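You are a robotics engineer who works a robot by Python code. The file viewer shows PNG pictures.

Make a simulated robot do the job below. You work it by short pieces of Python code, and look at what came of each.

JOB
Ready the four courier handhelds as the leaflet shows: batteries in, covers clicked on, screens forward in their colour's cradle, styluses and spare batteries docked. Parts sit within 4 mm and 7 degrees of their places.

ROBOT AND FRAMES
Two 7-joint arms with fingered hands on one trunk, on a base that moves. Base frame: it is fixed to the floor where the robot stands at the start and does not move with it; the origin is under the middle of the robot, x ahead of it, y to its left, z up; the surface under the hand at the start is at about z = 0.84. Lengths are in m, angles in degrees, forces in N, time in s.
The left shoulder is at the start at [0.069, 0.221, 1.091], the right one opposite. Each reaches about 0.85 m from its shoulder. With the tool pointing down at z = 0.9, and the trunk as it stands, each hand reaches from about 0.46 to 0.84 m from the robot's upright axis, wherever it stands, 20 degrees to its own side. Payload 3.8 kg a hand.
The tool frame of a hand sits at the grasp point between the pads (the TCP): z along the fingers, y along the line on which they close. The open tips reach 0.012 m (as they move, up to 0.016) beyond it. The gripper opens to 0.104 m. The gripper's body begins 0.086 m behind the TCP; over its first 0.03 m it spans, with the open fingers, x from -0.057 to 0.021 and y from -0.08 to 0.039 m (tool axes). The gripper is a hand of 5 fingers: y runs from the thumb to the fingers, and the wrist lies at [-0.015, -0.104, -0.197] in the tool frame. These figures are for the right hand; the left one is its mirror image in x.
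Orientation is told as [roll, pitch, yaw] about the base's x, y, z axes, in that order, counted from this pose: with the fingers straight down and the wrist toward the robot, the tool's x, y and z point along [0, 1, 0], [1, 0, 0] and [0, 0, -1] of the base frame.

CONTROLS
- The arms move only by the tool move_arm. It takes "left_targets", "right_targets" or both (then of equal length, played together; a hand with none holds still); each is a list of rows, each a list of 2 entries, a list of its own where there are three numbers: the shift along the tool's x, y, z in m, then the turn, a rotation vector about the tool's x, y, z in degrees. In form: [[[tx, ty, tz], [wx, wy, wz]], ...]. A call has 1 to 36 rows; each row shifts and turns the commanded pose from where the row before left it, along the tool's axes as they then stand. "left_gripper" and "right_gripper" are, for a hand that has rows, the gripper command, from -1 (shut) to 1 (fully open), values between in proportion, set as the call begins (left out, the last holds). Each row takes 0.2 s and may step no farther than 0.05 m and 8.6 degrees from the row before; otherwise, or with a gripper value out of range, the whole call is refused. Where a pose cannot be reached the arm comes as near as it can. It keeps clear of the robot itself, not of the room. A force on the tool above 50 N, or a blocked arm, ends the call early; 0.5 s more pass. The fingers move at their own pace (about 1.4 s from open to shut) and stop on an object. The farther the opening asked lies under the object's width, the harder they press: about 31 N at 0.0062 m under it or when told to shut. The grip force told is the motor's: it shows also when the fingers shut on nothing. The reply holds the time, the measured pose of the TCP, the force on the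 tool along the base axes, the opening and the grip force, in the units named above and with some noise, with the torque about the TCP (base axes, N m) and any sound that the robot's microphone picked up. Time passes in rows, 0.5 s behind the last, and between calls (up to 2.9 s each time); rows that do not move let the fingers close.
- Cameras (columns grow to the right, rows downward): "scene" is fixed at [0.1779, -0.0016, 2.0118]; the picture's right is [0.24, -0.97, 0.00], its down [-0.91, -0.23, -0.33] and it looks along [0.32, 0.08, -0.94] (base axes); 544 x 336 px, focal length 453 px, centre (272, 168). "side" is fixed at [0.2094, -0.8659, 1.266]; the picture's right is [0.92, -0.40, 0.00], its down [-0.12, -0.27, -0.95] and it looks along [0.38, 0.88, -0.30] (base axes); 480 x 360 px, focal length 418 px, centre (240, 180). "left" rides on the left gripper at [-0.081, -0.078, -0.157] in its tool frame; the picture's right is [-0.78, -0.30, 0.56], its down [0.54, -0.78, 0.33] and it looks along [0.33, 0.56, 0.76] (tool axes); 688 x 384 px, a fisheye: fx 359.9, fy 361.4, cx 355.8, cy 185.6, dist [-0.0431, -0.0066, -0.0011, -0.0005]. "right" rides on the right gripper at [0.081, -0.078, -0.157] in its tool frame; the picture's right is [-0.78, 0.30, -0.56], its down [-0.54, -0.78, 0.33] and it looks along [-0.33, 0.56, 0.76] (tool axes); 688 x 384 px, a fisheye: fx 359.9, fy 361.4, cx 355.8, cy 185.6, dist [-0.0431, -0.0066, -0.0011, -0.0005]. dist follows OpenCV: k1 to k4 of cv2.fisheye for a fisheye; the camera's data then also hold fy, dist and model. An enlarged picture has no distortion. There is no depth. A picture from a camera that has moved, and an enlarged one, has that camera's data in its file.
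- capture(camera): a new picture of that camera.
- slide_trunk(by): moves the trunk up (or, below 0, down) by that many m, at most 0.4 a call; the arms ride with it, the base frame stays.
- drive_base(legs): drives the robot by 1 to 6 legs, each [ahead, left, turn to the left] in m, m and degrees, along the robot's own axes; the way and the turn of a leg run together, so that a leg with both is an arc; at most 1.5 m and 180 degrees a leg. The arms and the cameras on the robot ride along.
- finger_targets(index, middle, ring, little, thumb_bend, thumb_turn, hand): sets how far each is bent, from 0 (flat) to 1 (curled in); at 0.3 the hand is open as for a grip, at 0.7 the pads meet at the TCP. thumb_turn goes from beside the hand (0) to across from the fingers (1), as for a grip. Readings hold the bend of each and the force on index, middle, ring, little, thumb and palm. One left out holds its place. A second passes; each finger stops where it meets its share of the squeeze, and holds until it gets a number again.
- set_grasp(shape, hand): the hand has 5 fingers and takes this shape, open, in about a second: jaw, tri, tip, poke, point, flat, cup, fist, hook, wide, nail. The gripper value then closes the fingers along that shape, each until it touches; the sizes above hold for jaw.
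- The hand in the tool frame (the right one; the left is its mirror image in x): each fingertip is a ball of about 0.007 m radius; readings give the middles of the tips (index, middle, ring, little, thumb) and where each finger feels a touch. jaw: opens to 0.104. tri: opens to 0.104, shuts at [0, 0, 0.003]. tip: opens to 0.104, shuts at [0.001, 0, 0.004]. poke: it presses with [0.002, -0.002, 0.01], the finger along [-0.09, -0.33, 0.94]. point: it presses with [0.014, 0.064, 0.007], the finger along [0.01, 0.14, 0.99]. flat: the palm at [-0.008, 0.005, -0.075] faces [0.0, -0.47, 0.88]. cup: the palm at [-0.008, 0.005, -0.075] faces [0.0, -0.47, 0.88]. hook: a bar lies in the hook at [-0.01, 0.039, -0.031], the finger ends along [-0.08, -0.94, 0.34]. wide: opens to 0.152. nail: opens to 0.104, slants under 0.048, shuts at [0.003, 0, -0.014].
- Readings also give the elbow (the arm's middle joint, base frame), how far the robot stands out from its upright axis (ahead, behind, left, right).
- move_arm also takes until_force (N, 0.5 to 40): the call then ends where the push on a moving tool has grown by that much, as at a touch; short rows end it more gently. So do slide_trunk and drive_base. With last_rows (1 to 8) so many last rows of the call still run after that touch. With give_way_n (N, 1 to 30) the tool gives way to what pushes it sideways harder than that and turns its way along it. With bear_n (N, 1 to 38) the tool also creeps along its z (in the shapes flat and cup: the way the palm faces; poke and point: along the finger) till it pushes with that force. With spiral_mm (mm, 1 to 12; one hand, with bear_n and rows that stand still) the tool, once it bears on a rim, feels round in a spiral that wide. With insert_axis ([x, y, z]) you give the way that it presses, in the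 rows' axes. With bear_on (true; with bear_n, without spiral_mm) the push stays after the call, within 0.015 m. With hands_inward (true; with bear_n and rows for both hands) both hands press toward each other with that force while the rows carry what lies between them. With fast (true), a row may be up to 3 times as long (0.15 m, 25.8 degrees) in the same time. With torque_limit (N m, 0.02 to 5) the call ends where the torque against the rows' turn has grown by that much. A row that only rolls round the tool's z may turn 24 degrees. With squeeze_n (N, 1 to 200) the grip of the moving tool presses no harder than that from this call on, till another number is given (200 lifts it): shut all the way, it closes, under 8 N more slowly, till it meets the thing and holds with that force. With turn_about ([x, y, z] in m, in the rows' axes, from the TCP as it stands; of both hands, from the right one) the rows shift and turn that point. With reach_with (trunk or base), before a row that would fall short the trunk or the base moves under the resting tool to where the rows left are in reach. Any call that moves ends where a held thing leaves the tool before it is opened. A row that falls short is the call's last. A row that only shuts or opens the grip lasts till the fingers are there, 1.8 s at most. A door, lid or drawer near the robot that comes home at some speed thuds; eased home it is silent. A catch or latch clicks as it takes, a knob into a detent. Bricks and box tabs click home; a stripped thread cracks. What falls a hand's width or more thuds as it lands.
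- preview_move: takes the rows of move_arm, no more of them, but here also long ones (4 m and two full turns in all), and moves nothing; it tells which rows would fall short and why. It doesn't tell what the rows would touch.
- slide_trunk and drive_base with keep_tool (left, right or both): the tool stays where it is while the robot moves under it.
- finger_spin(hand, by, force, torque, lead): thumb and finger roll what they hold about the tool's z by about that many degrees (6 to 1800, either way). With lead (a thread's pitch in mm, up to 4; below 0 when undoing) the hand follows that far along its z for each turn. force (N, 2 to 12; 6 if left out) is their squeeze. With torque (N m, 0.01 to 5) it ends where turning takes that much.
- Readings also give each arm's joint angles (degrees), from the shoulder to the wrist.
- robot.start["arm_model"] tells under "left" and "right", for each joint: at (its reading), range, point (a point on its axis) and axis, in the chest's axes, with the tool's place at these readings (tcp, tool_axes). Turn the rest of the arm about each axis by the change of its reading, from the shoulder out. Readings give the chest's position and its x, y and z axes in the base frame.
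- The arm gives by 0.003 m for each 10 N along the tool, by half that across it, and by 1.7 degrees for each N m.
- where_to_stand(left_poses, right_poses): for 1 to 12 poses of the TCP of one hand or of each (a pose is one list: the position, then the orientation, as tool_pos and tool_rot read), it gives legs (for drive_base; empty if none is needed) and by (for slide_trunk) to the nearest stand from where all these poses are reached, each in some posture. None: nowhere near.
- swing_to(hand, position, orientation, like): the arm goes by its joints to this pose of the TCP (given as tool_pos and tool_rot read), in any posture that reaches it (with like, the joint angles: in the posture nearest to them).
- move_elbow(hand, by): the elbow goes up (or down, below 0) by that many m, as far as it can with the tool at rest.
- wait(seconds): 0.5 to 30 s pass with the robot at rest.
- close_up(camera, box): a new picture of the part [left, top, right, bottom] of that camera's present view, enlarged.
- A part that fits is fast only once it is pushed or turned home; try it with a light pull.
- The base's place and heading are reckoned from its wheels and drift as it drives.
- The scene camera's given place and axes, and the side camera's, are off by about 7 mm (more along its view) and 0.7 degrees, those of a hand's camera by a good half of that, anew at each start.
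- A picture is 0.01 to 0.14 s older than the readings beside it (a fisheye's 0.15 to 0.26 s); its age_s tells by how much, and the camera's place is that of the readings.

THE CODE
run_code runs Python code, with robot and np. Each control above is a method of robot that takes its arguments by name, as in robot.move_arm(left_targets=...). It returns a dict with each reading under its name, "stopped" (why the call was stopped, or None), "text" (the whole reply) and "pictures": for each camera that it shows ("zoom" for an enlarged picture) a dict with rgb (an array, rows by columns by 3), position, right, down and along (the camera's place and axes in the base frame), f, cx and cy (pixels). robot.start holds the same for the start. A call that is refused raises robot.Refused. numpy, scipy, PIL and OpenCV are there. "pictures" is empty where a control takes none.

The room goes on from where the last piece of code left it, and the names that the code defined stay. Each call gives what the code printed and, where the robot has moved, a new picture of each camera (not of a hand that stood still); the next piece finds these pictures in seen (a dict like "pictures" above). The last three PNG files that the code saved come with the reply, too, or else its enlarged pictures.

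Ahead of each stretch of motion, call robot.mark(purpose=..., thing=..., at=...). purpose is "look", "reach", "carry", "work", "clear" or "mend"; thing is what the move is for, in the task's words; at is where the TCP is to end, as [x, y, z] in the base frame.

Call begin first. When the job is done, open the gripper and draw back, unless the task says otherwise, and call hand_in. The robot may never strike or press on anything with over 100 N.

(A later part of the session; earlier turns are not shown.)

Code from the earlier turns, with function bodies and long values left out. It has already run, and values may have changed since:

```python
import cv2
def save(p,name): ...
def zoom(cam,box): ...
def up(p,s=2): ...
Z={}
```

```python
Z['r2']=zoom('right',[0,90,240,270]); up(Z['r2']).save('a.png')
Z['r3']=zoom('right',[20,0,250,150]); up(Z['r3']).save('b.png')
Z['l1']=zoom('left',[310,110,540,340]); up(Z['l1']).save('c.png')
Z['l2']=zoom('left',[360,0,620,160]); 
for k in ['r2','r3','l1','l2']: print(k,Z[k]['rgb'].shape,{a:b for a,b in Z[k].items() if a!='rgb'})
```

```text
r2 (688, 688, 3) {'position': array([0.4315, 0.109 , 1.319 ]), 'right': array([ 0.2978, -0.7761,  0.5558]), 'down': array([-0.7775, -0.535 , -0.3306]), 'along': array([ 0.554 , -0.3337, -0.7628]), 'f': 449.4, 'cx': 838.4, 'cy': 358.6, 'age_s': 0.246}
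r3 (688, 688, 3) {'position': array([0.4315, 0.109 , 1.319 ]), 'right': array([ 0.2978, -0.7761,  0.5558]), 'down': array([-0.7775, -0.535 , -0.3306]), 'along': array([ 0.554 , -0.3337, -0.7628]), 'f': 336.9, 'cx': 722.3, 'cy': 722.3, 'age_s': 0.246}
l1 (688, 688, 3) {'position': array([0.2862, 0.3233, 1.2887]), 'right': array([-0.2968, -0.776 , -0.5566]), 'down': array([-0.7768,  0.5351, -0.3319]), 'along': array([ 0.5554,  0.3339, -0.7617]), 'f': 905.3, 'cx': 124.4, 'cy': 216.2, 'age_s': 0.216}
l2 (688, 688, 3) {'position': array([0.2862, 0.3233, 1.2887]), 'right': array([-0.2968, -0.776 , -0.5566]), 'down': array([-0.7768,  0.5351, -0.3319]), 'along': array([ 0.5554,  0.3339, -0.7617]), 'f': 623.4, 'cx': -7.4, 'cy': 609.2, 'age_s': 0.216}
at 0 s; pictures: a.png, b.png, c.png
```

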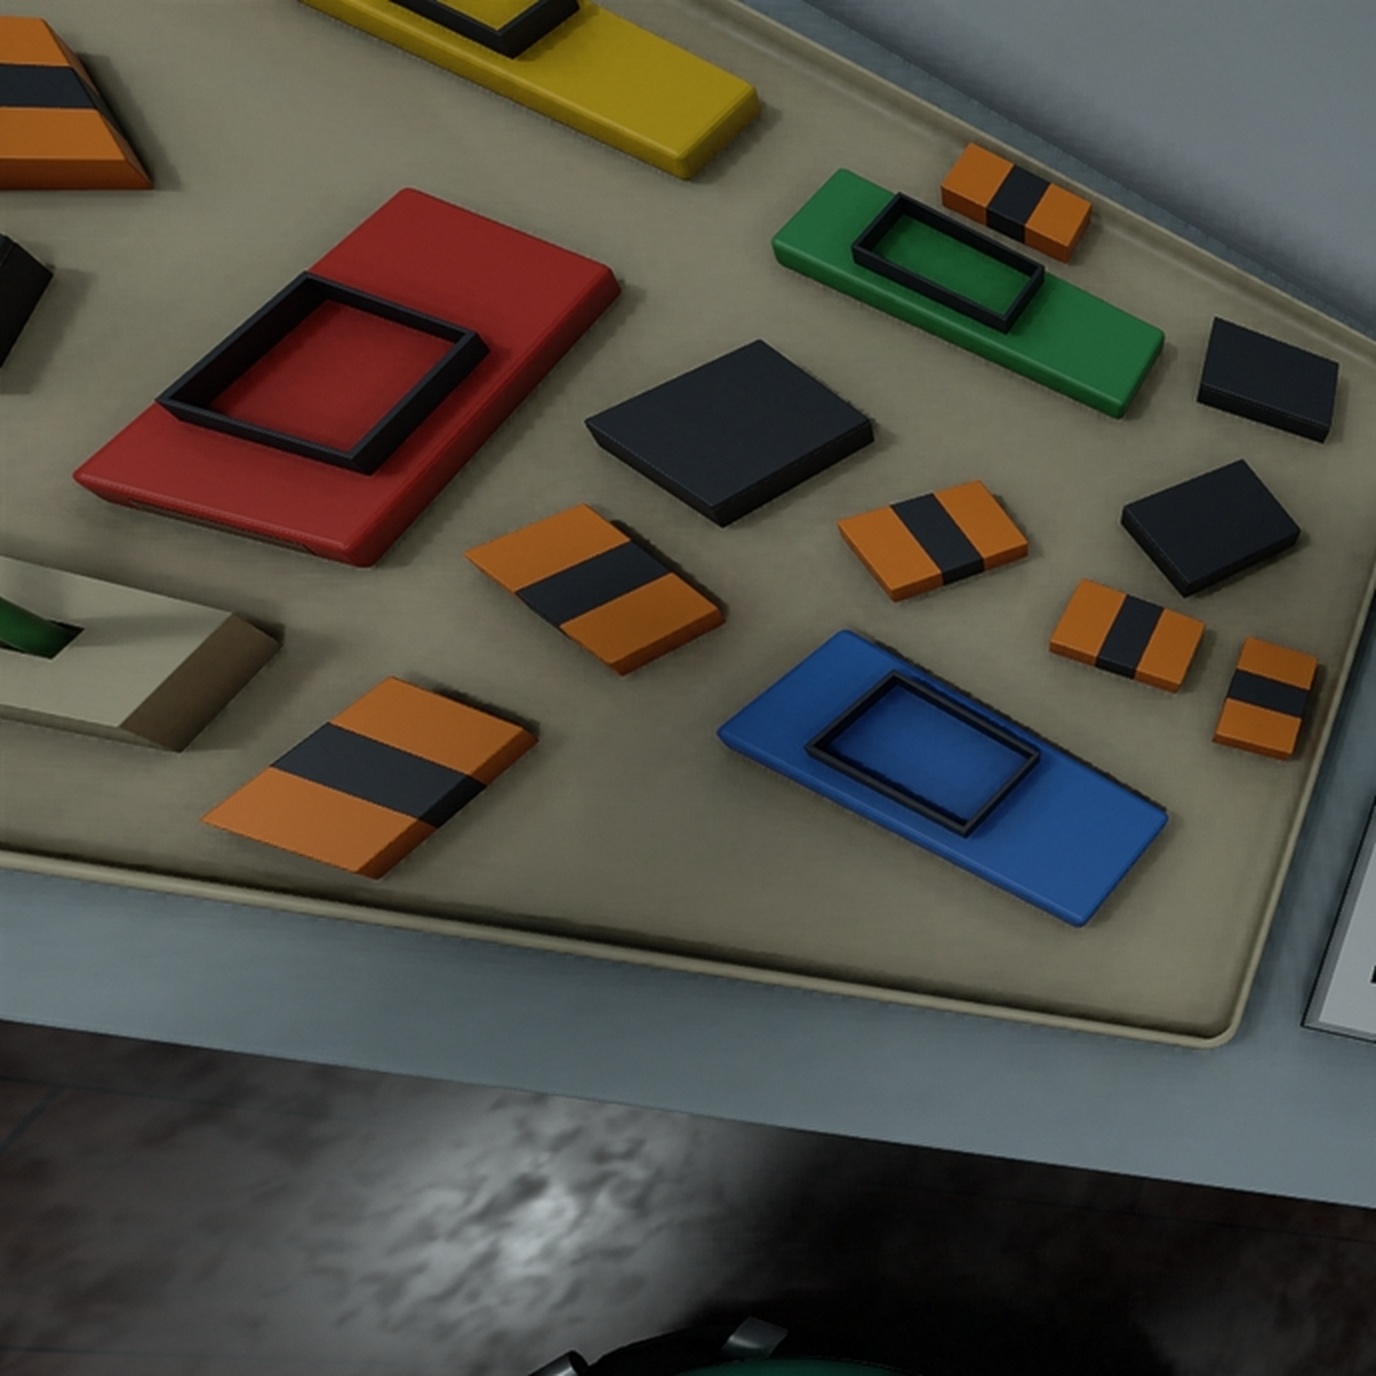

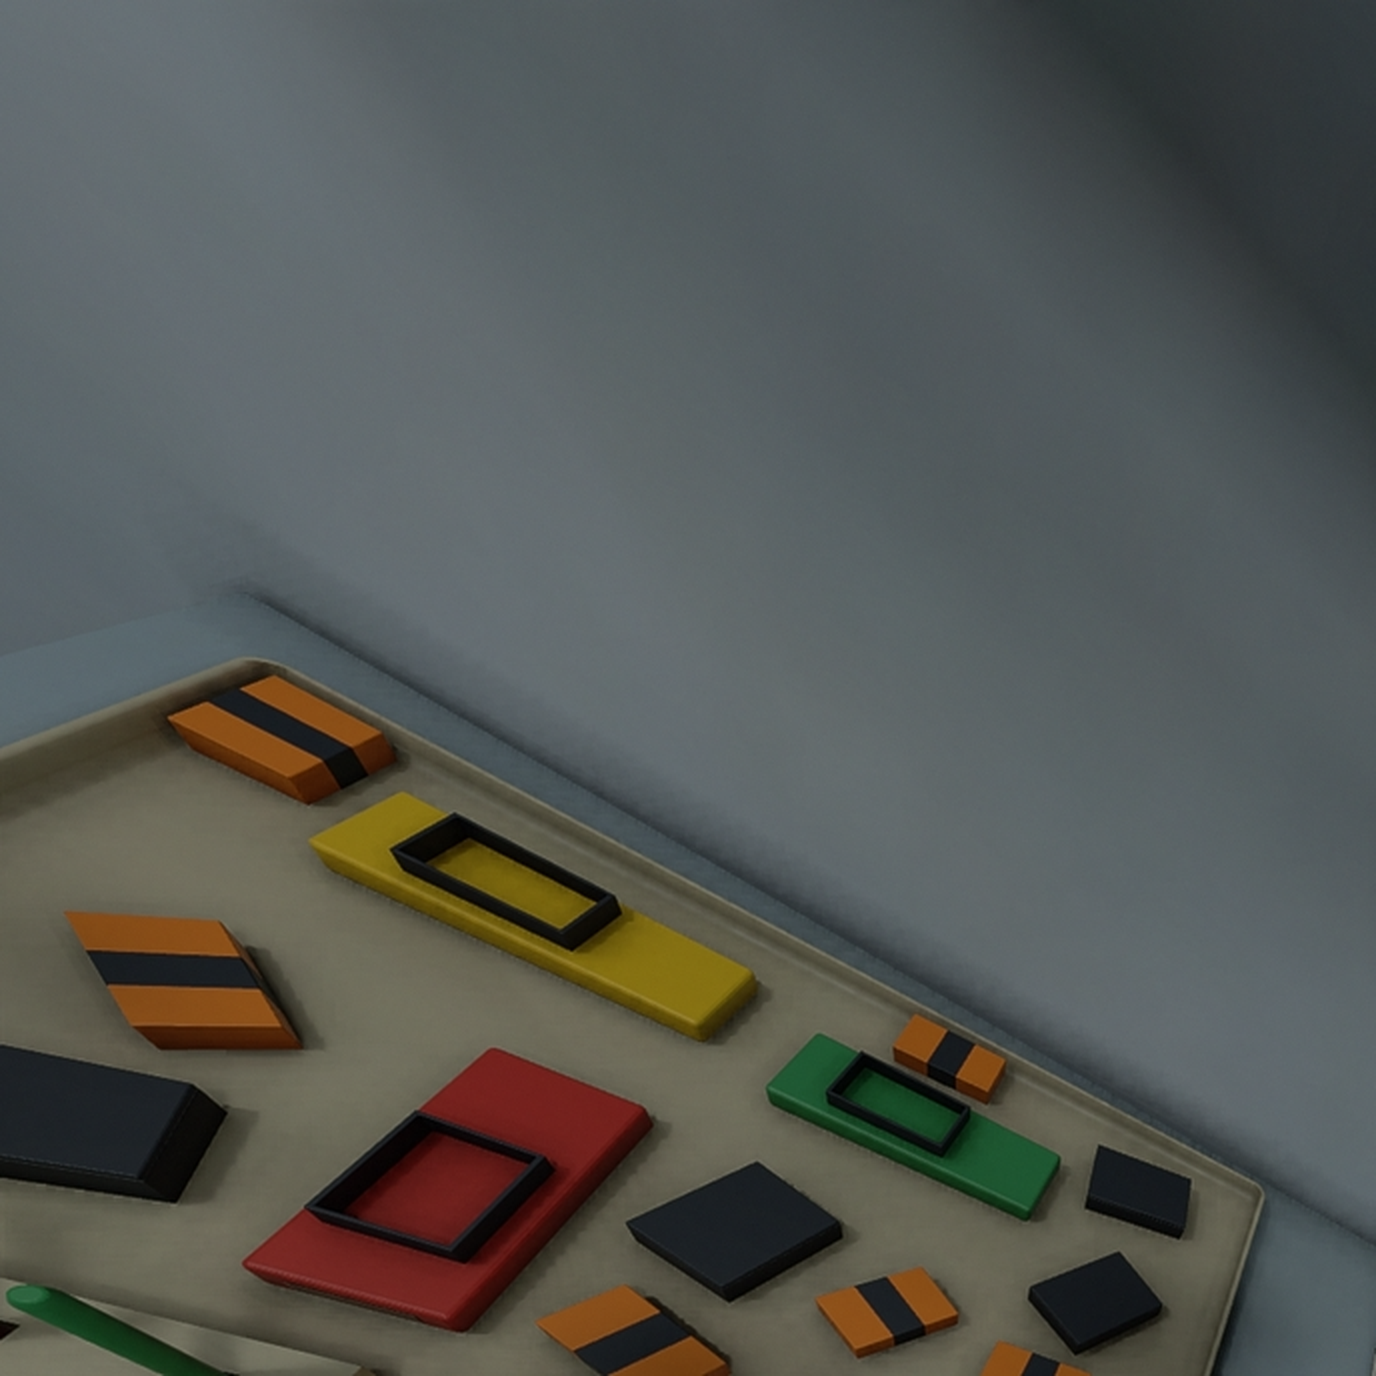

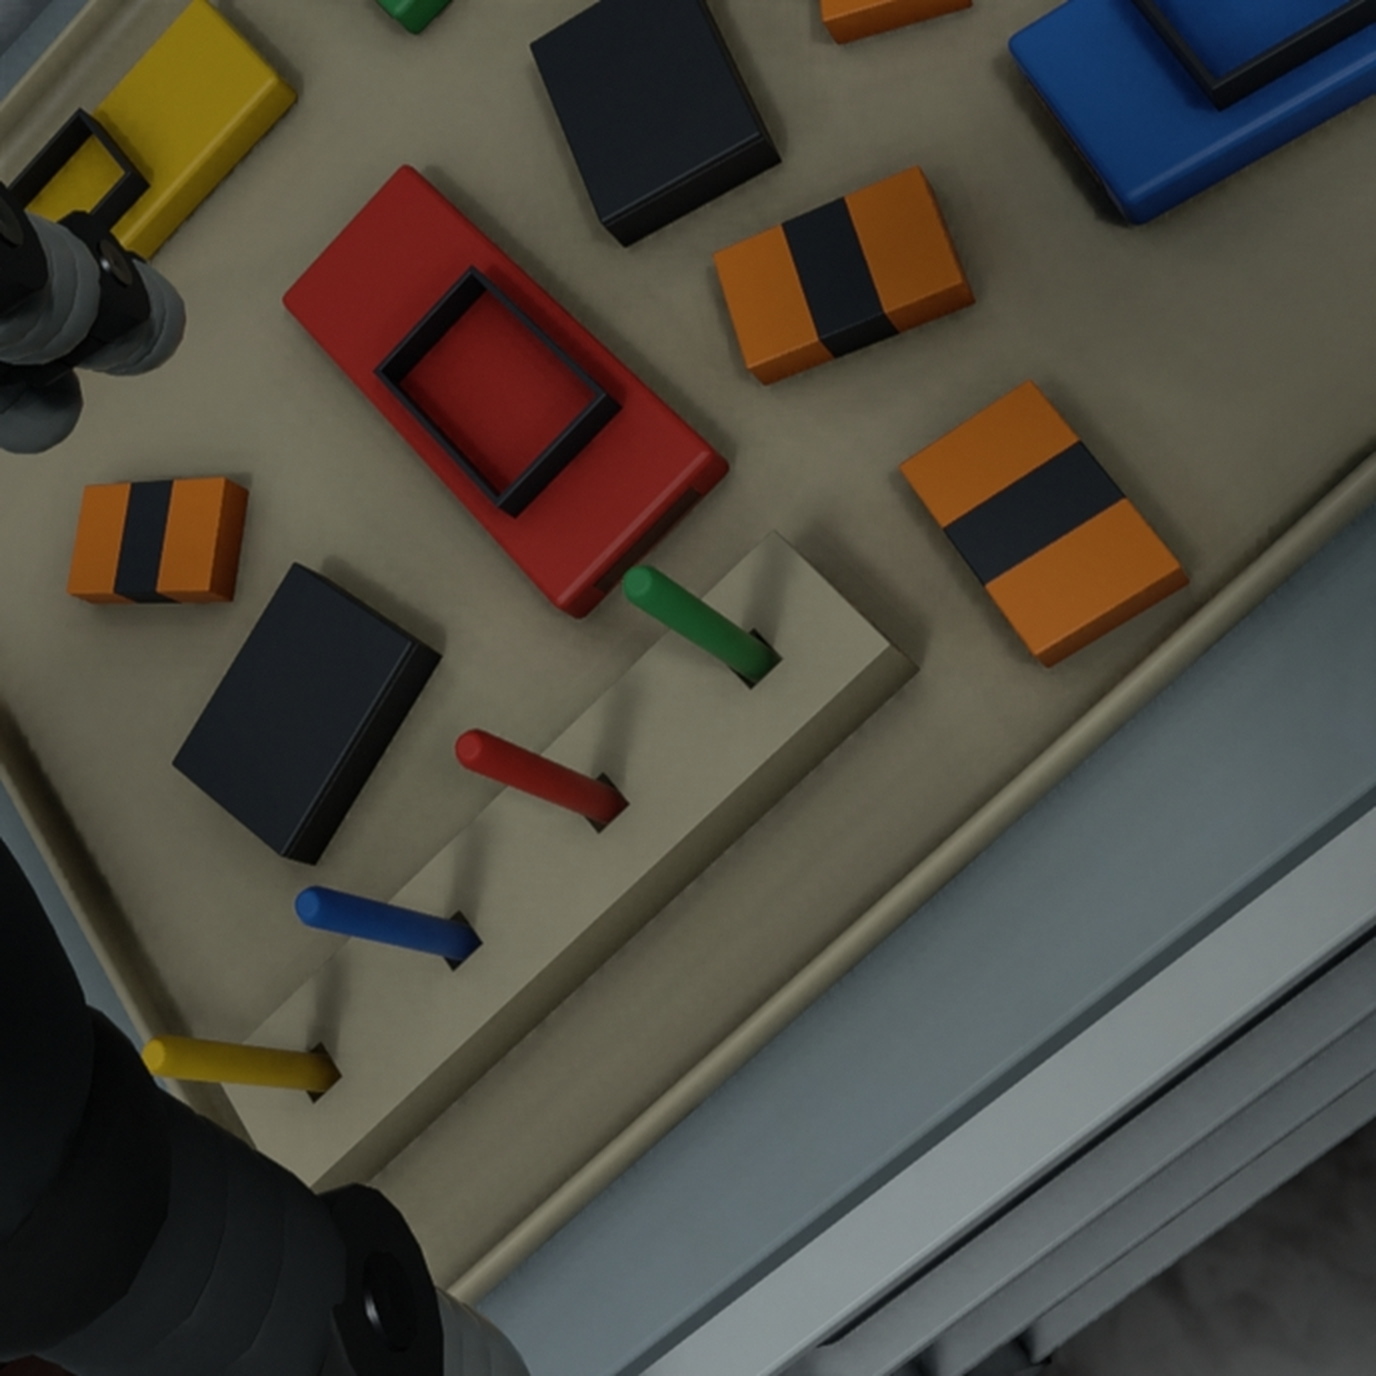

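```python
up(Z['l2']).save('a.png')
Z['s6']=zoom('scene',[180,140,280,202]); up(Z['s6']).save('b.png')
Z['s7']=zoom('scene',[94,100,194,162]); up(Z['s7']).save('c.png')
```

```text
at 0 s; pictures: a.png, b.png, c.png
```

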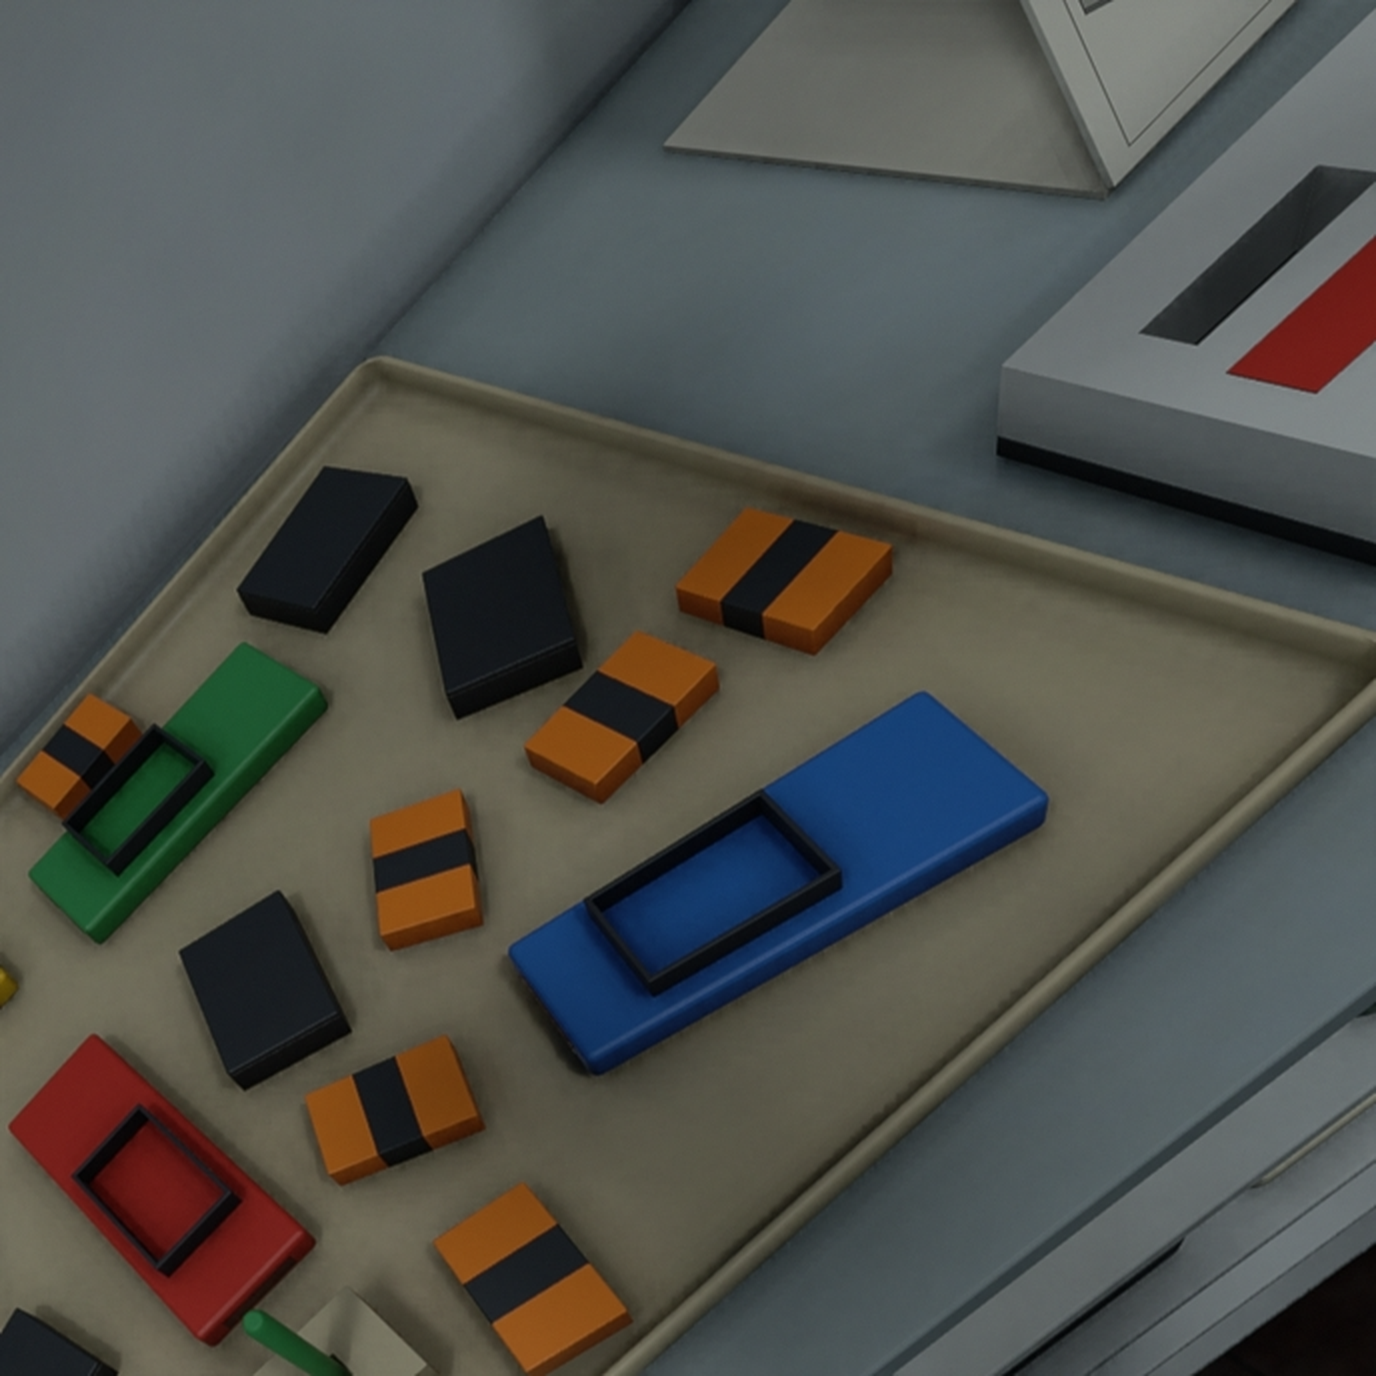

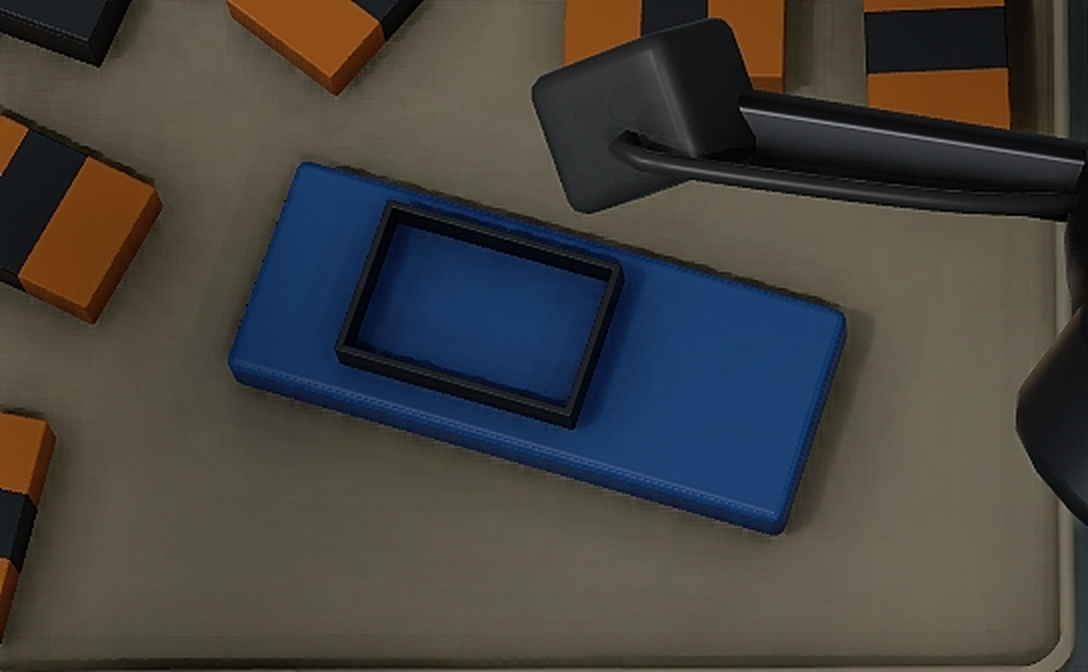

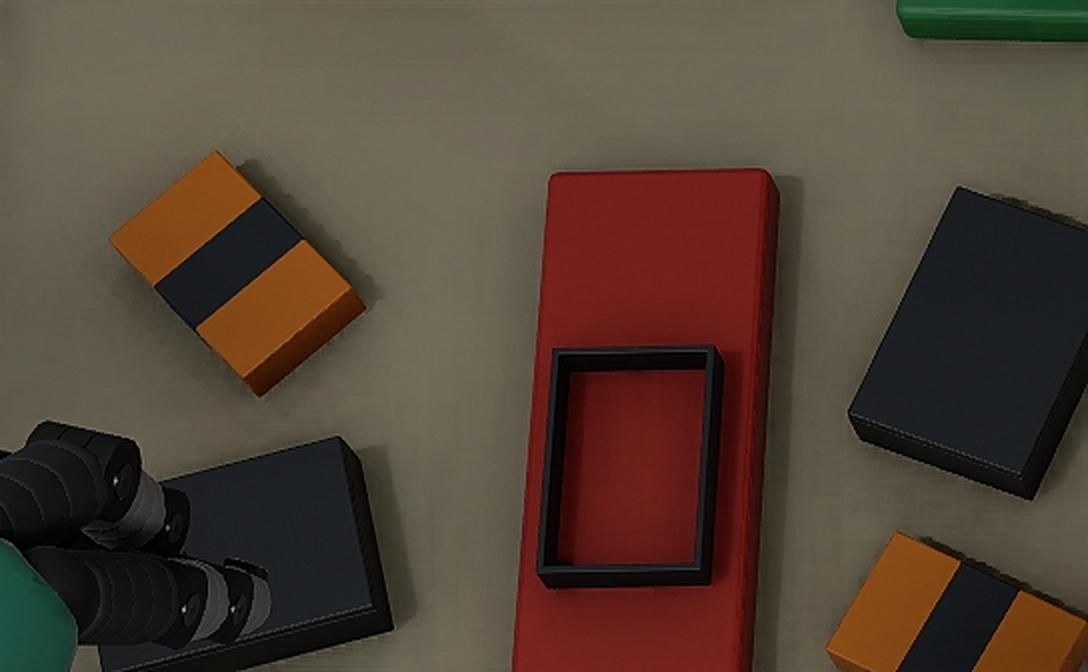

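```python
import numpy as np
from scipy.spatial.transform import Rotation as Rot
from scipy.optimize import least_squares
from scipy import ndimage
np.set_printoptions(precision=4,suppress=True,linewidth=160)
camof={'s':'scene','d':'side','r':'right','l':'left'}
for k in Z: Z[k]['cam']=camof[k[0]]
CORR={c:np.zeros(6) for c in ['scene','side','left','right']}
def camRT(p,corr=None):
    R=np.array([p['right'],p['down'],p['along']],float).T
    U,S,Vt=np.linalg.svd(R); R=U@Vt
    c=(CORR if corr is None else corr)[p['cam']]
    return R@Rot.from_rotvec(c[3:]).as_matrix(), np.array(p['position'])+R@c[:3]
def proj(p,X,corr=None):
    R,t=camRT(p,corr); Xc=(np.atleast_2d(X)-t)@R
    if p.get('model')=='fisheye':
        r=np.hypot(Xc[:,0],Xc[:,1]); th=np.arctan2(r,Xc[:,2]); k=p['dist']
        td=th*(1+k[0]*th**2+k[1]*th**4+k[2]*th**6+k[3]*th**8)
        return np.c_[p['f']*td*Xc[:,0]/r+p['cx'],p['fy']*td*Xc[:,1]/r+p['cy']]
    return np.c_[p['f']*Xc[:,0]/Xc[:,2]+p['cx'],p['f']*Xc[:,1]/Xc[:,2]+p['cy']]
def ray(p,uv,corr=None):
    R,t=camRT(p,corr); uv=np.atleast_2d(uv).astype(float)
    if p.get('model')=='fisheye':
        x=(uv[:,0]-p['cx'])/p['f']; y=(uv[:,1]-p['cy'])/p['fy']; td=np.hypot(x,y); th=td.copy(); k=p['dist']
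        for i in range(20): th=td/(1+k[0]*th**2+k[1]*th**4+k[2]*th**6+k[3]*th**8)
        d=np.c_[np.sin(th)*x/td,np.sin(th)*y/td,np.cos(th)]
    else:
        d=np.c_[(uv[:,0]-p['cx'])/p['f'],(uv[:,1]-p['cy'])/p['f'],np.ones(len(uv))]
    d=d@R.T; return t,d/np.linalg.norm(d,axis=1)[:,None]
def onz(p,uv,z,corr=None):
    t,d=ray(p,uv,corr); return t+d*((z-t[2])/d[:,2])[:,None]
OBS=[]
def O(v,n,l,pts): OBS.append((v,n,l,np.array(pts,float)/2))
O('s1','B1','t',[(135,130),(267,130),(110,311),(247,311)]);O('s1','B1','b',[(128,335),(261,335),(284,153)])
O('s1','HY','t',[(427,231),(657,233),(408,366),(642,368)]);O('s1','HY','b',[(421,387),(652,389)])
O('s2','B2','t',[(198,126),(405,120),(196,241),(406,236)]);O('s2','B2','b',[(204,267),(410,261)])
O('s2','HG','t',[(162,307),(393,311),(149,442),(384,447)]);O('s2','HG','b',[(156,464),(388,468)])
O('s2','C4','t',[(677,229),(927,191),(702,386),(955,346)]);O('s2','C4','b',[(707,417),(958,378)])
O('s3','C2','t',[(164,157),(306,205),(73,346),(218,398)]);O('s3','C2','b',[(80,366),(226,418),(315,229)])
O('s3','B4','t',[(451,232),(538,295),(333,364),(421,428)]);O('s3','B4','b',[(425,443),(541,311)])
O('s3','C3','t',[(760,24),(884,102),(631,186),(756,265)]);O('s3','C3','b',[(759,289),(886,127),(634,209)])
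O('s3','B7','t',[(114,446),(274,520),(55,541),(215,618)]);O('s3','B7','b',[(221,633),(279,536)])
O('s3','B5','t',[(619,319),(801,320),(799,428)]);O('s3','B6','t',[(865,315),(981,311)])
O('s4','B8','t',[(793,422),(908,441),(743,599),(862,618)]);O('s4','B8','b',[(868,632),(915,457)])
O('s4','HR','t',[(550,19),(686,18),(538,206),(677,204)]);O('s4','HR','b',[(547,220),(685,217)])
O('s4','C1','t',[(373,94),(402,233),(176,292)]);O('s4','C1','b',[(194,313),(417,254)])
O('s7','B3','t',[(216,151),(109,238),(351,286),(245,377)]);O('s7','B3','b',[(260,397),(366,307)])
O('s6','HB','t',[(387,202),(620,263),(336,350),(574,413)]);O('s6','HB','b',[(575,428),(340,364)])
for n,pts in dict(HR=[(305,272),(476,333),(157,402),(356,461)],HG=[(899,192),(1043,266),(852,247),(1005,319)],HB=[(893,671),(1040,755),(806,748),(966,833)],B2=[(971,143),(1090,204),(941,189),(1066,252)],C4=[(1216,318),(1338,365),(1200,387),(1326,424)],C3=[(1243,460),(1298,523),(1122,513),(1183,581)],C2=[(760,340),(868,418),(585,423),(715,508)],B4=[(981,481),(1027,541),(838,523),(890,587)],B7=[(584,503),(721,608),(465,553),(614,665)],B8=[(391,676),(529,727),(201,820),(358,873)],B5=[(1084,579),(1203,621),(1050,640),(1175,683)],B6=[(1246,638),(1317,656),(1214,733),(1291,752)]).items(): O('r2',n,'t',pts)
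O('r3','B1','t',[(274,674),(380,733),(167,718),(290,779)]);O('r3','HY','t',[(455,813),(614,895),(390,851),(562,935)])
for n,pts in dict(HR=[(472,266),(607,391),(375,371),(502,506)],B7=[(714,253),(918,167),(961,263),(749,357)],B8=[(900,467),(1032,381),(1182,563),(1041,653)],B3=[(84,485),(226,477),(68,589),(211,589)],C1=[(296,563),(415,640),(173,763),(290,854)]).items(): O('l1',n,'t',pts)
for n,pts in dict(HB=[(763,791),(838,871),(586,902),(651,981)],B6=[(751,508),(892,545),(677,587),(812,629)],B5=[(638,632),(716,665),(526,747),(598,781)],B4=[(370,820),(461,790),(477,904),(385,930)],C3=[(423,574),(543,517),(577,639),(449,693)],C4=[(324,467),(407,478),(239,591),(319,603)],HG=[(157,725),(207,762),(62,822),(110,862)]).items(): O('l2',n,'t',pts)
for n,pts in dict(HB=[(607,474),(716,462),(761,512),(648,526)],HR=[(499,331),(630,307),(676,325),(549,351)],HY=[(786,222),(860,208),(931,232),(856,247)],B8=[(308,457),(448,439),(477,464),(338,484)],B4=[(785,431),(928,433),(930,461),(779,461)],C2=[(688,373),(853,361),(878,396),(710,409)]).items(): O('d1',n,'t',pts)
O('d1','B4','b',[(780,493),(928,494)]);O('d1','HB','b',[(649,555),(761,543)])
O('d2','HG','t',[(338,277),(416,261),(502,293),(422,311)]);O('d2','C3','t',[(405,413),(584,411),(595,456),(406,458)]);O('d2','C3','b',[(408,499),(595,496)]);O('d2','C4','t',[(599,378),(680,346),(811,379),(735,412)]);O('d2','C4','b',[(736,450),(811,420)])
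DOBS=[]
def D(v,n,pts): DOBS.append((v,n,np.array(pts,float)/2))
D('d3','top',[(36,184),(283,121),(893,425),(616,541)])
for i,pts in enumerate([[(151,166),(192,154),(289,207),(245,220)],[(264,231),(309,219),(420,278),(374,292)],[(397,305),(444,291),(572,360),(524,377)],[(550,393),(600,376),(749,457),(699,477)]]): D('d3','p%d'%i,pts)
for i,pts in enumerate([[(229,152),(259,145),(337,186),(306,194)],[(346,215),(378,207),(469,255),(436,264)],[(483,288),(516,278),(621,333),(588,343)],[(639,372),(674,360),(796,425),(763,438)]]): D('d3','h%d'%i,pts)
for i,pts in enumerate([[(101,184),(129,177),(174,204),(146,211)],[(216,252),(245,244),(297,275),(267,283)],[(346,330),(377,320),(438,356),(406,366)],[(499,421),(531,409),(602,453),(571,464)]]): D('d3','b%d'%i,pts)
for i,pts in enumerate([[(173,222),(189,218),(205,226),(188,231)],[(298,295),(315,290),(332,300),(314,305)],[(442,380),(460,374),(479,386),(461,392)],[(611,481),(630,474),(652,487),(632,494)]]): D('d3','s%d'%i,pts)
D('r1','top',[(335,287),(169,801),(1304,1056)]);D('r1','h0',[(376,404),(582,474),(569,534),(358,467)]);D('r1','h1',[(668,503),(844,563),(837,620),(656,562)]);D('r1','p0',[(319,510),(579,590),(560,679),(290,604)]);D('r1','p1',[(625,604),(848,673),(837,757),(607,692)]);D('r1','b0',[(290,660),(436,699),(422,761),(272,724)]);D('r1','b1',[(610,746),(733,779),(725,837),(598,805)]);D('r1','s0',[(490,724),(527,733),(519,774),(481,765)]);D('r1','s1',[(779,800),(811,808),(807,847),(774,839)])
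D('s5','top',[(976,186),(1000,505)]);D('s5','h1',[(343,225),(493,230),(494,272),(342,266)]);D('s5','h2',[(562,234),(713,239),(714,280),(562,275)]);D('s5','h3',[(780,242),(932,247),(934,289),(782,283)]);D('s5','p1',[(327,297),(512,305),(512,363)]);D('s5','p2',[(548,306),(733,313),(735,372),(548,365)]);D('s5','p3',[(768,314),(954,321),(958,380),(771,373)]);D('s5','b2',[(561,396),(657,399),(658,438),(561,434)]);D('s5','b3',[(784,405),(881,408),(883,446),(785,443)]);D('s5','s1',[(474,399),(500,400),(500,426),(474,425)]);D('s5','s2',[(697,408),(724,409),(724,435),(697,434)]);D('s5','s3',[(920,416),(948,417),(949,443),(921,442)])
D('l2','top',[(1003,366)]);D('l2','h0',[(1139,333),(1197,344),(1318,166)]);D('l2','p0',[(1227,373),(1317,392)])
zt={'B':0.857,'C':0.862,'H':0.87}
for v,n,l,pts in OBS:
    if l=='t' and len(pts)==4:
        X=onz(Z[v],pts,zt[n[0]]); (c,wh,a)=cv2.minAreaRect((X[:,:2]*1000).astype(np.float32)); print(v,n,np.round(c,1),np.round(wh,1),round(a,1))
for v,n,pts in DOBS:
    if len(pts)==4:
        X=onz(Z[v],pts,0.877); (c,wh,a)=cv2.minAreaRect((X[:,:2]*1000).astype(np.float32)); print(v,n,np.round(c,1),np.round(wh,1),round(a,1))
```

```text
s1 B1 [727.3 647.7] [55.8 36.5] 14.5
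s1 HY [720.6 543.8] [40.4 61.5] 13.5
s2 B2 [808.1 373.8] [35.9 56.7] 15.9
s2 HG [742.9 359.7] [40.2 61.4] 12.8
s2 C4 [807.3 230. ] [48. 68.] 23.9
s3 C2 [620.1 357.7] [48.2 68.2] 84.0
s3 B4 [623.2 280.9] [34.8 55.8] 66.4
s3 C3 [705.3 200.8] [47.5 68. ] 69.2
s3 B7 [540.4 341.2] [55.6 35. ] 77.7
s4 B8 [457.7 334.4] [55.8 35.6] 3.7
s4 HR [561.4 432.8] [61.7 41.4] 16.0
s7 B3 [592.5 554.7] [55.7 35.3] 59.4
s6 HB [536.7 220.2] [61.2 40.4] 88.6
r2 HR [557.7 427.1] [61.3 41.5] 15.3
r2 HG [739. 353.] [41.2 60.4] 13.0
r2 HB [531.8 214.7] [61.1 40.3] 87.2
r2 B2 [802.1 365.6] [38.6 56.3] 15.1
r2 C4 [800.2 221.7] [49.8 67.3] 22.8
r2 C3 [700.  195.1] [43.3 70.7] 70.4
r2 C2 [616.4 351.1] [48.  68.1] 84.1
r2 B4 [619.5 275.4] [33.8 55.8] 65.7
r2 B7 [536.3 335.8] [56.4 35.9] 78.2
r2 B8 [454.  329.6] [56.8 36.1] 2.7
r2 B5 [625.3 191.2] [36.5 53.6] 12.7
r2 B6 [633.3 124.6] [56.5 36.1] 16.7
r3 B1 [724.9 640.9] [57.4 36.2] 14.2
r3 HY [717.1 537.1] [42.  61.1] 13.2
l1 HR [559.2 433.3] [63.4 41.7] 16.0
l1 B7 [539.7 338.7] [57.1 33.8] 79.4
l1 B8 [452.6 331.9] [57.  36.4] 4.4
l1 B3 [590.9 559. ] [58.9 36.2] 59.1
l1 C1 [510.2 528.3] [51.  69.3] 31.6
l2 HB [534.6 214.8] [62.6 41. ] 88.1
l2 B6 [639.7 121.7] [56.  36.8] 16.6
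l2 B5 [630.3 190.7] [36.1 56.9] 13.7
l2 B4 [624.5 277.5] [36.8 56.5] 66.8
l2 C3 [707.6 195.5] [49.3 70.8] 69.7
l2 C4 [813.1 224.7] [49.4 70.1] 25.7
l2 HG [746.8 358.4] [43.4 62.8] 11.7
d1 HB [522.3 208.5] [58.7 40. ] 88.2
d1 HR [545.5 417.4] [61.7 36.9] 14.3
d1 HY [701.2 523.3] [41.2 55.8] 15.5
d1 B8 [443.3 321.6] [55.2 35. ] 2.0
d1 B4 [608.6 268.5] [35.2 57.2] 66.6
d1 C2 [602.2 337.5] [48.1 68.1] 80.8
d2 HG [724.7 344.1] [40.9 59.2] 12.9
d2 C3 [687.  183.7] [49.8 67.8] 68.4
d2 C4 [787.4 210.8] [52.6 63.3] 26.5
d3 top [ 594.7 -133.2] [129.6 352.9] 12.1
d3 p0 [564.6  -6.9] [22.7 72.6] 12.0
d3 p1 [582.5 -90.7] [22.4 71.9] 12.6
d3 p2 [ 601.  -174.1] [22.9 72. ] 12.0
d3 p3 [ 618.4 -258.4] [23.1 71.8] 12.1
d3 h0 [597.6  -0.3] [15.9 58.2] 11.4
d3 h1 [615.2 -84.3] [16.1 59.7] 11.4
d3 h2 [ 633.4 -168.1] [16.4 58.9] 11.8
d3 h3 [ 650.7 -251.8] [16.9 59. ] 11.2
d3 b0 [530.1  -1.5] [13.9 35.8] 11.2
d3 b1 [548.3 -85.6] [13.9 35.9] 11.3
d3 b2 [ 566.2 -168.8] [14.5 35.9] 11.7
d3 b3 [ 583.6 -252.6] [14.6 36.7] 10.0
d3 s0 [538.5 -39.5] [ 8.5 11.1] 11.7
d3 s1 [ 556.6 -123. ] [ 8.2 10.8] 10.5
d3 s2 [ 574.4 -206.6] [ 8.2 10.9] 10.1
d3 s3 [ 592.1 -290.7] [ 8.4 10.3] 10.6
r1 h0 [604.5  -3.1] [17.3 59.8] 11.6
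r1 h1 [621.6 -87.9] [17.1 59.9] 11.5
r1 p0 [571.1 -10. ] [24.  72.8] 11.6
r1 p1 [588.3 -94.8] [23.7 73.2] 11.4
r1 b0 [536.8  -3.3] [15.2 38.1] 11.6
r1 b1 [553.9 -88.2] [15.  38.1] 11.4
r1 s0 [544.6 -41.8] [10.1 10.4] 12.5
r1 s1 [ 561.8 -126.5] [10.2 10.9] 12.1
s5 h1 [627.3 -80.2] [17.6 59.4] 11.9
s5 h2 [ 644.7 -164.6] [17.1 59.8] 12.0
s5 h3 [ 662.2 -248.5] [17.5 59.5] 11.6
s5 p2 [ 611.5 -171.5] [24.2 72.5] 11.7
s5 p3 [ 629.1 -255.6] [24.2 72.2] 11.7
s5 b2 [ 577.4 -165. ] [15.7 37.3] 11.6
s5 b3 [ 594.7 -249.2] [15.3 37.8] 12.2
s5 s1 [ 567.6 -119.1] [10.7 10. ] 10.8
s5 s2 [ 584.9 -203.2] [10.9 10.4] 9.4
s5 s3 [ 602.6 -287.3] [10.5 11.1] 11.9
at 0 s; pictures: none, as the robot has not moved
```

```python
P={}
init=dict(B1=(727,644,14.5),B2=(805,370,105.5),B3=(591,555,59.4),B4=(622,278,156.4),B5=(627,191,103),B6=(636,123,16.6),B7=(539,338,78),B8=(455,332,3.5),
 C1=(510,528,121.6),C2=(618,354,174),C3=(703,197,159.5),C4=(805,225,114),HY=(719,540,103.5),HG=(742,357,102.8),HR=(559,430,196),HB=(534,216,88.2))
for n,(x,y,a) in init.items(): P[n+'x']=x/1000;P[n+'y']=y/1000;P[n+'a']=np.radians(a)
P.update(zf=0.843,BL=0.056,BW=0.036,BH=0.013,CL=0.068,CW=0.048,CH=0.018,KL=0.061,KW=0.041,KH=0.011,HH=0.015,HL=0.14,HW=0.056,Ho=0.014,KT=0.002)
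P.update(Dx=0.603,Dy=-0.133,Da=np.radians(11.6),Dz=0.877,DL=0.13,DW=0.355,pitch=0.086,hu=0.031,hv=0.0,hl=0.0175,hw=0.06,pu=-0.003,pv=0.0,pl=0.024,pw=0.073,bu=-0.035,bv=0.013,bl=0.0155,bw=0.038,su=-0.035,sv=-0.026,sl=0.0105)
def rect(x,y,a,L,W,z,u=0,v=0):
    c,s=np.cos(a),np.sin(a); q=np.array([[1,1],[-1,1],[-1,-1],[1,-1]])*[L/2,W/2]+[u,v]
    return np.c_[x+c*q[:,0]-s*q[:,1],y+s*q[:,0]+c*q[:,1],np.full(4,z)]
def corners(P,n,l):
    x,y,a=P[n+'x'],P[n+'y'],P[n+'a']
    if n[0]=='B': return rect(x,y,a,P['BL'],P['BW'],P['zf']+(P['BH'] if l=='t' else 0))
    if n[0]=='C': return rect(x,y,a,P['CL'],P['CW'],P['zf']+(P['CH'] if l=='t' else 0))
    if n[0]=='H':
        if l in 'tb': return rect(x,y,a,P['KL'],P['KW'],P['zf']+P['HH']+(P['KH'] if l=='t' else 0))
        if l=='T': return rect(x,y,a,P['HL'],P['HW'],P['zf']+P['HH'],u=-P['Ho'])
        if l=='B': return rect(x,y,a,P['HL'],P['HW'],P['zf'],u=-P['Ho'])
def dcorn(P,n):
    x,y,a,z=P['Dx'],P['Dy'],P['Da'],P['Dz']
    if n=='top': return rect(x,y,a,P['DL'],P['DW'],z)
    k=n[0]; i=int(n[1]); v=(1.5-i)*P['pitch']+P[k+'v']
    return rect(x,y,a,P[k+'l'],P['sl'] if k=='s' else P[k+'w'],z,P[k+'u'],v)
def assoc(p,C,pts):
    X=onz(p,pts,C[0,2]); 
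    return [int(np.argmin(np.linalg.norm(C-x,axis=1))) for x in X]
def assoc2(p,C,pts):
    X=onz(p,pts,C[0,2])
    if len(pts)==4: X=X-X.mean(0)+C.mean(0)
    return [int(np.argmin(np.linalg.norm(C-x,axis=1))) for x in X]
A1=[assoc2(Z[v],corners(P,n,l),pts) for v,n,l,pts in OBS]
A2=[assoc2(Z[v],dcorn(P,n),pts) for v,n,pts in DOBS]
keys=[k for k in P if k not in ('HL','HW','Ho','KT')]
cams=['scene','side','left','right']
SIG={'scene':np.r_[0.005,0.005,0.008,[np.radians(0.5)]*3],'side':np.r_[0.005,0.005,0.008,[np.radians(0.5)]*3],'left':np.r_[0.003,0.003,0.004,[np.radians(0.3)]*3],'right':np.r_[0.003,0.003,0.004,[np.radians(0.3)]*3]}
def unpack(x):
    Q=dict(P); Q.update(zip(keys,x[:len(keys)])); C={c:x[len(keys)+6*i:len(keys)+6*i+6] for i,c in enumerate(cams)}; return Q,C
def res(x):
    Q,C=unpack(x); r=[]
    for (v,n,l,pts),a in zip(OBS,A1): r.append((proj(Z[v],corners(Q,n,l)[a],C)-pts).ravel()/0.7)
    for (v,n,pts),a in zip(DOBS,A2): r.append((proj(Z[v],dcorn(Q,n)[a],C)-pts).ravel()/0.7)
    for c in cams: r.append(C[c]/SIG[c])
    return np.concatenate(r)
x0=np.r_[[P[k] for k in keys],np.zeros(24)]
for it in range(2):
    s=least_squares(res,x0,loss='soft_l1',x_scale=0.001); x0=s.x
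    P,CORR=unpack(s.x)
    A1=[assoc2(Z[v],corners(P,n,l),pts) for v,n,l,pts in OBS]
    A2=[assoc2(Z[v],dcorn(P,n),pts) for v,n,pts in DOBS]
print('rms',np.sqrt(np.mean(s.fun**2))*0.7, np.abs(s.fun).max()*0.7)
def showP():
    for n in init: print(n,round(P[n+'x']*1000,1),round(P[n+'y']*1000,1),round(np.degrees(P[n+'a']),2))
    print({k:round(float(v)*1000,2) for k,v in P.items() if k[:2] not in init},np.degrees(P['Da']))
    for c in cams: print(c,CORR[c][:3]*1000,np.degrees(CORR[c][3:]))
showP()
```

```text
rms 0.7317778870569196 8.083156319245916
B1 719.0 642.8 14.39
B2 799.7 369.4 106.01
B3 584.9 550.6 59.36
B4 616.0 277.3 156.5
B5 622.0 192.7 103.74
B6 630.6 126.3 16.46
B7 533.1 337.7 77.91
B8 450.2 330.8 3.44
C1 507.3 522.4 120.31
C2 613.2 354.2 173.55
C3 698.3 197.2 159.1
C4 800.3 226.1 113.98
HY 712.5 539.2 103.41
HG 734.8 355.6 102.75
HR 553.8 428.9 195.77
HB 529.2 216.7 87.93
{'zf': 847.08, 'BL': 55.24, 'BW': 35.24, 'BH': 12.97, 'CL': 67.84, 'CW': 47.86, 'CH': 16.17, 'KL': 60.69, 'KW': 40.54, 'KH': 10.84, 'HH': 15.16, 'HL': 140.0, 'HW': 56.0, 'Ho': 14.0, 'KT': 2.0, 'Dx': 598.66, 'Dy': -132.27, 'Da': 204.64, 'Dz': 882.42, 'DL': 129.71, 'DW': 355.31, 'pitch': 85.91, 'hu': 30.02, 'hv': 0.07, 'hl': 16.98, 'hw': 59.05, 'pu': -3.8, 'pv': -0.16, 'pl': 23.57, 'pw': 71.97, 'bu': -36.01, 'bv': 13.1, 'bl': 14.91, 'bw': 37.03, 'su': -35.96, 'sv': -25.85, 'sl': 10.04} 11.72510790296672
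scene [-1.7324 -1.5103 -6.5389] [-0.3741  0.1665 -0.0145]
side [-0.2772 -2.891  -1.5177] [ 0.1774  0.2177 -0.0287]
left [ 4.2931 -0.7027  7.8688] [-0.101   0.1146  0.2592]
right [-0.4627 -0.0206 -3.6081] [ 0.1636 -0.0791 -0.2361]
at 0 s; pictures: none, as the robot has not moved
```

```python
from PIL import ImageDraw
def img(p):
    if '_f' not in p:
        a=np.asarray(p['rgb']).astype(np.float32)
        p['_f']=np.sqrt(cv2.GaussianBlur(a,(0,0),0.7)+8)*12
    return p['_f']
def emeas(p,A,B,search=3.0,step=5,trim=0.1,thr=2.5,corr=None):
    a,b=proj(p,np.array([A,B]),corr); Lp=np.linalg.norm(b-a)
    if not np.isfinite(Lp) or Lp<6 or Lp>4000: return None
    n=max(2,min(30,int(Lp*(1-2*trim)/step))); t=np.linspace(trim,1-trim,n)
    X=A+t[:,None]*(B-A); uv=proj(p,X,corr); d=proj(p,X+1e-3*(B-A),corr)-uv; d/=np.linalg.norm(d,axis=1)[:,None]; nn=np.c_[-d[:,1],d[:,0]]
    I=img(p); H,W=I.shape[:2]
    ok=(uv[:,0]>search+3)&(uv[:,0]<W-search-4)&(uv[:,1]>search+3)&(uv[:,1]<H-search-4)
    if ok.sum()<1: return None
    t,uv,d,nn=t[ok],uv[ok],d[ok],nn[ok]
    s=np.arange(-search-1,search+1.01,0.25); w=np.array([-2,-1,0,1,2.])
    G=uv[:,None,None,:]+s[None,:,None,None]*nn[:,None,None,:]+w[None,None,:,None]*d[:,None,None,:]-0.5
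    pr=np.stack([ndimage.map_coordinates(I[...,c],[G[...,1],G[...,0]],order=1) for c in range(3)],-1).mean(2)
    g=np.linalg.norm(pr[:,8:]-pr[:,:-8],axis=2)/2; sc=s[4:-4]
    g=ndimage.gaussian_filter1d(g,1.0,axis=1)
    i=np.argmax(g*(1-0.3*(sc/search)**2),axis=1)
    for _ in range(4):
        r=np.arange(len(i)); i=np.where(g[r,np.minimum(i+1,len(sc)-1)]>g[r,i],np.minimum(i+1,len(sc)-1),np.where(g[r,np.maximum(i-1,0)]>g[r,i],np.maximum(i-1,0),i))
    ok=(i>0)&(i<len(sc)-1)&(g[r,i]>thr)
    if ok.sum()<1: return None
    r=r[ok]; i=i[ok]; y0,y1,y2=g[r,i-1],g[r,i],g[r,i+1]
    off=sc[i]+0.25*0.5*(y0-y2)/np.minimum(y0-2*y1+y2,-1e-6)
    return t[ok],uv[ok]+off[:,None]*nn[ok],nn[ok]
def prism_edges(T,B,cam,mode):
    # T,B: 4 top and 4 bottom corners. returns index pairs into vstack(T,B)
    c=np.vstack([T,B]).mean(0); E=[]; vis=[]
    for i in range(4):
        j=(i+1)%4; m=(T[i]+T[j]+B[i]+B[j])/4; vis.append(np.dot(cam-m,m-c)>0)
    tv=np.dot(cam-T.mean(0),T.mean(0)-c)>0; bv=np.dot(cam-B.mean(0),B.mean(0)-c)>0
    for i in range(4):
        j=(i+1)%4
        if mode=='sil':
            if tv!=vis[i]: E.append((i,j))
            if bv!=vis[i]: E.append((4+i,4+j))
            if vis[i]!=vis[i-1]: E.append((i,4+i))
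        elif mode=='all':
            if tv or vis[i]: E.append((i,j))
            if bv or vis[i]: E.append((4+i,4+j))
            if vis[i]!=vis[i-1]: E.append((i,4+i))
        elif mode=='inner':
            if vis[i]: E.append((i,j))
            else: E.append((4+i,4+j))
        elif mode=='top': E.append((i,j))
    return E
def part(P,n):
    # list of (8 corners, mode)
    if n[0]=='B': return [(np.vstack([corners(P,n,'t'),corners(P,n,'b')]),'all')]
    if n[0]=='C': return [(np.vstack([corners(P,n,'t'),corners(P,n,'b')]),'sil')]
    if n[0]=='H':
        x,y,a=P[n+'x'],P[n+'y'],P[n+'a']; z=P['zf']+P['HH']
        inn=np.vstack([rect(x,y,a,P['KL']-2*P['KT'],P['KW']-2*P['KT'],zz) for zz in (z+P['KH'],z)])
        body=np.vstack([rect(x,y,a,P['HL'],P['HW'],zz,u=-P['Ho']) for zz in (z-0.001,P['zf']+0.001)])
        return [(np.vstack([corners(P,n,'t'),corners(P,n,'b')]),'sil'),(inn,'inner'),(body,'sil')]
    if n=='D':
        out=[]
        for m in ['top']+[k+str(i) for k in 'hpbs' for i in range(4)]:
            T=dcorn(P,m); out.append((np.vstack([T,T-[0,0,0.01]]),'top'))
        return out
def overlay(p,parts,s=2,corr=None,col=(0,255,255)):
    im=up(p,s); d=ImageDraw.Draw(im); cam=camRT(p,corr)[1]
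    for V,mode in parts:
        for i,j in prism_edges(V[:4],V[4:],cam,mode):
            X=V[i]+np.linspace(0,1,6)[:,None]*(V[j]-V[i])
            if ((X-cam)@camRT(p,corr)[0][:,2]).min()<0.01: continue
            uv=proj(p,X,corr)*s-0.5
            d.line([tuple(q) for q in uv],fill=col,width=1)
    return im
names=list(init)+['D']
allparts=lambda P:[q for n in names for q in part(P,n)]
P['Ho']=0.0145;P['HL']=0.141;P['HW']=0.056
overlay(Z['s6'],allparts(P)).save('a.png'); overlay(Z['d1'],allparts(P)).save('b.png'); overlay(Z['r2'],allparts(P)).save('c.png')
```

```text
at 0 s; pictures: a.png, b.png, c.png
```

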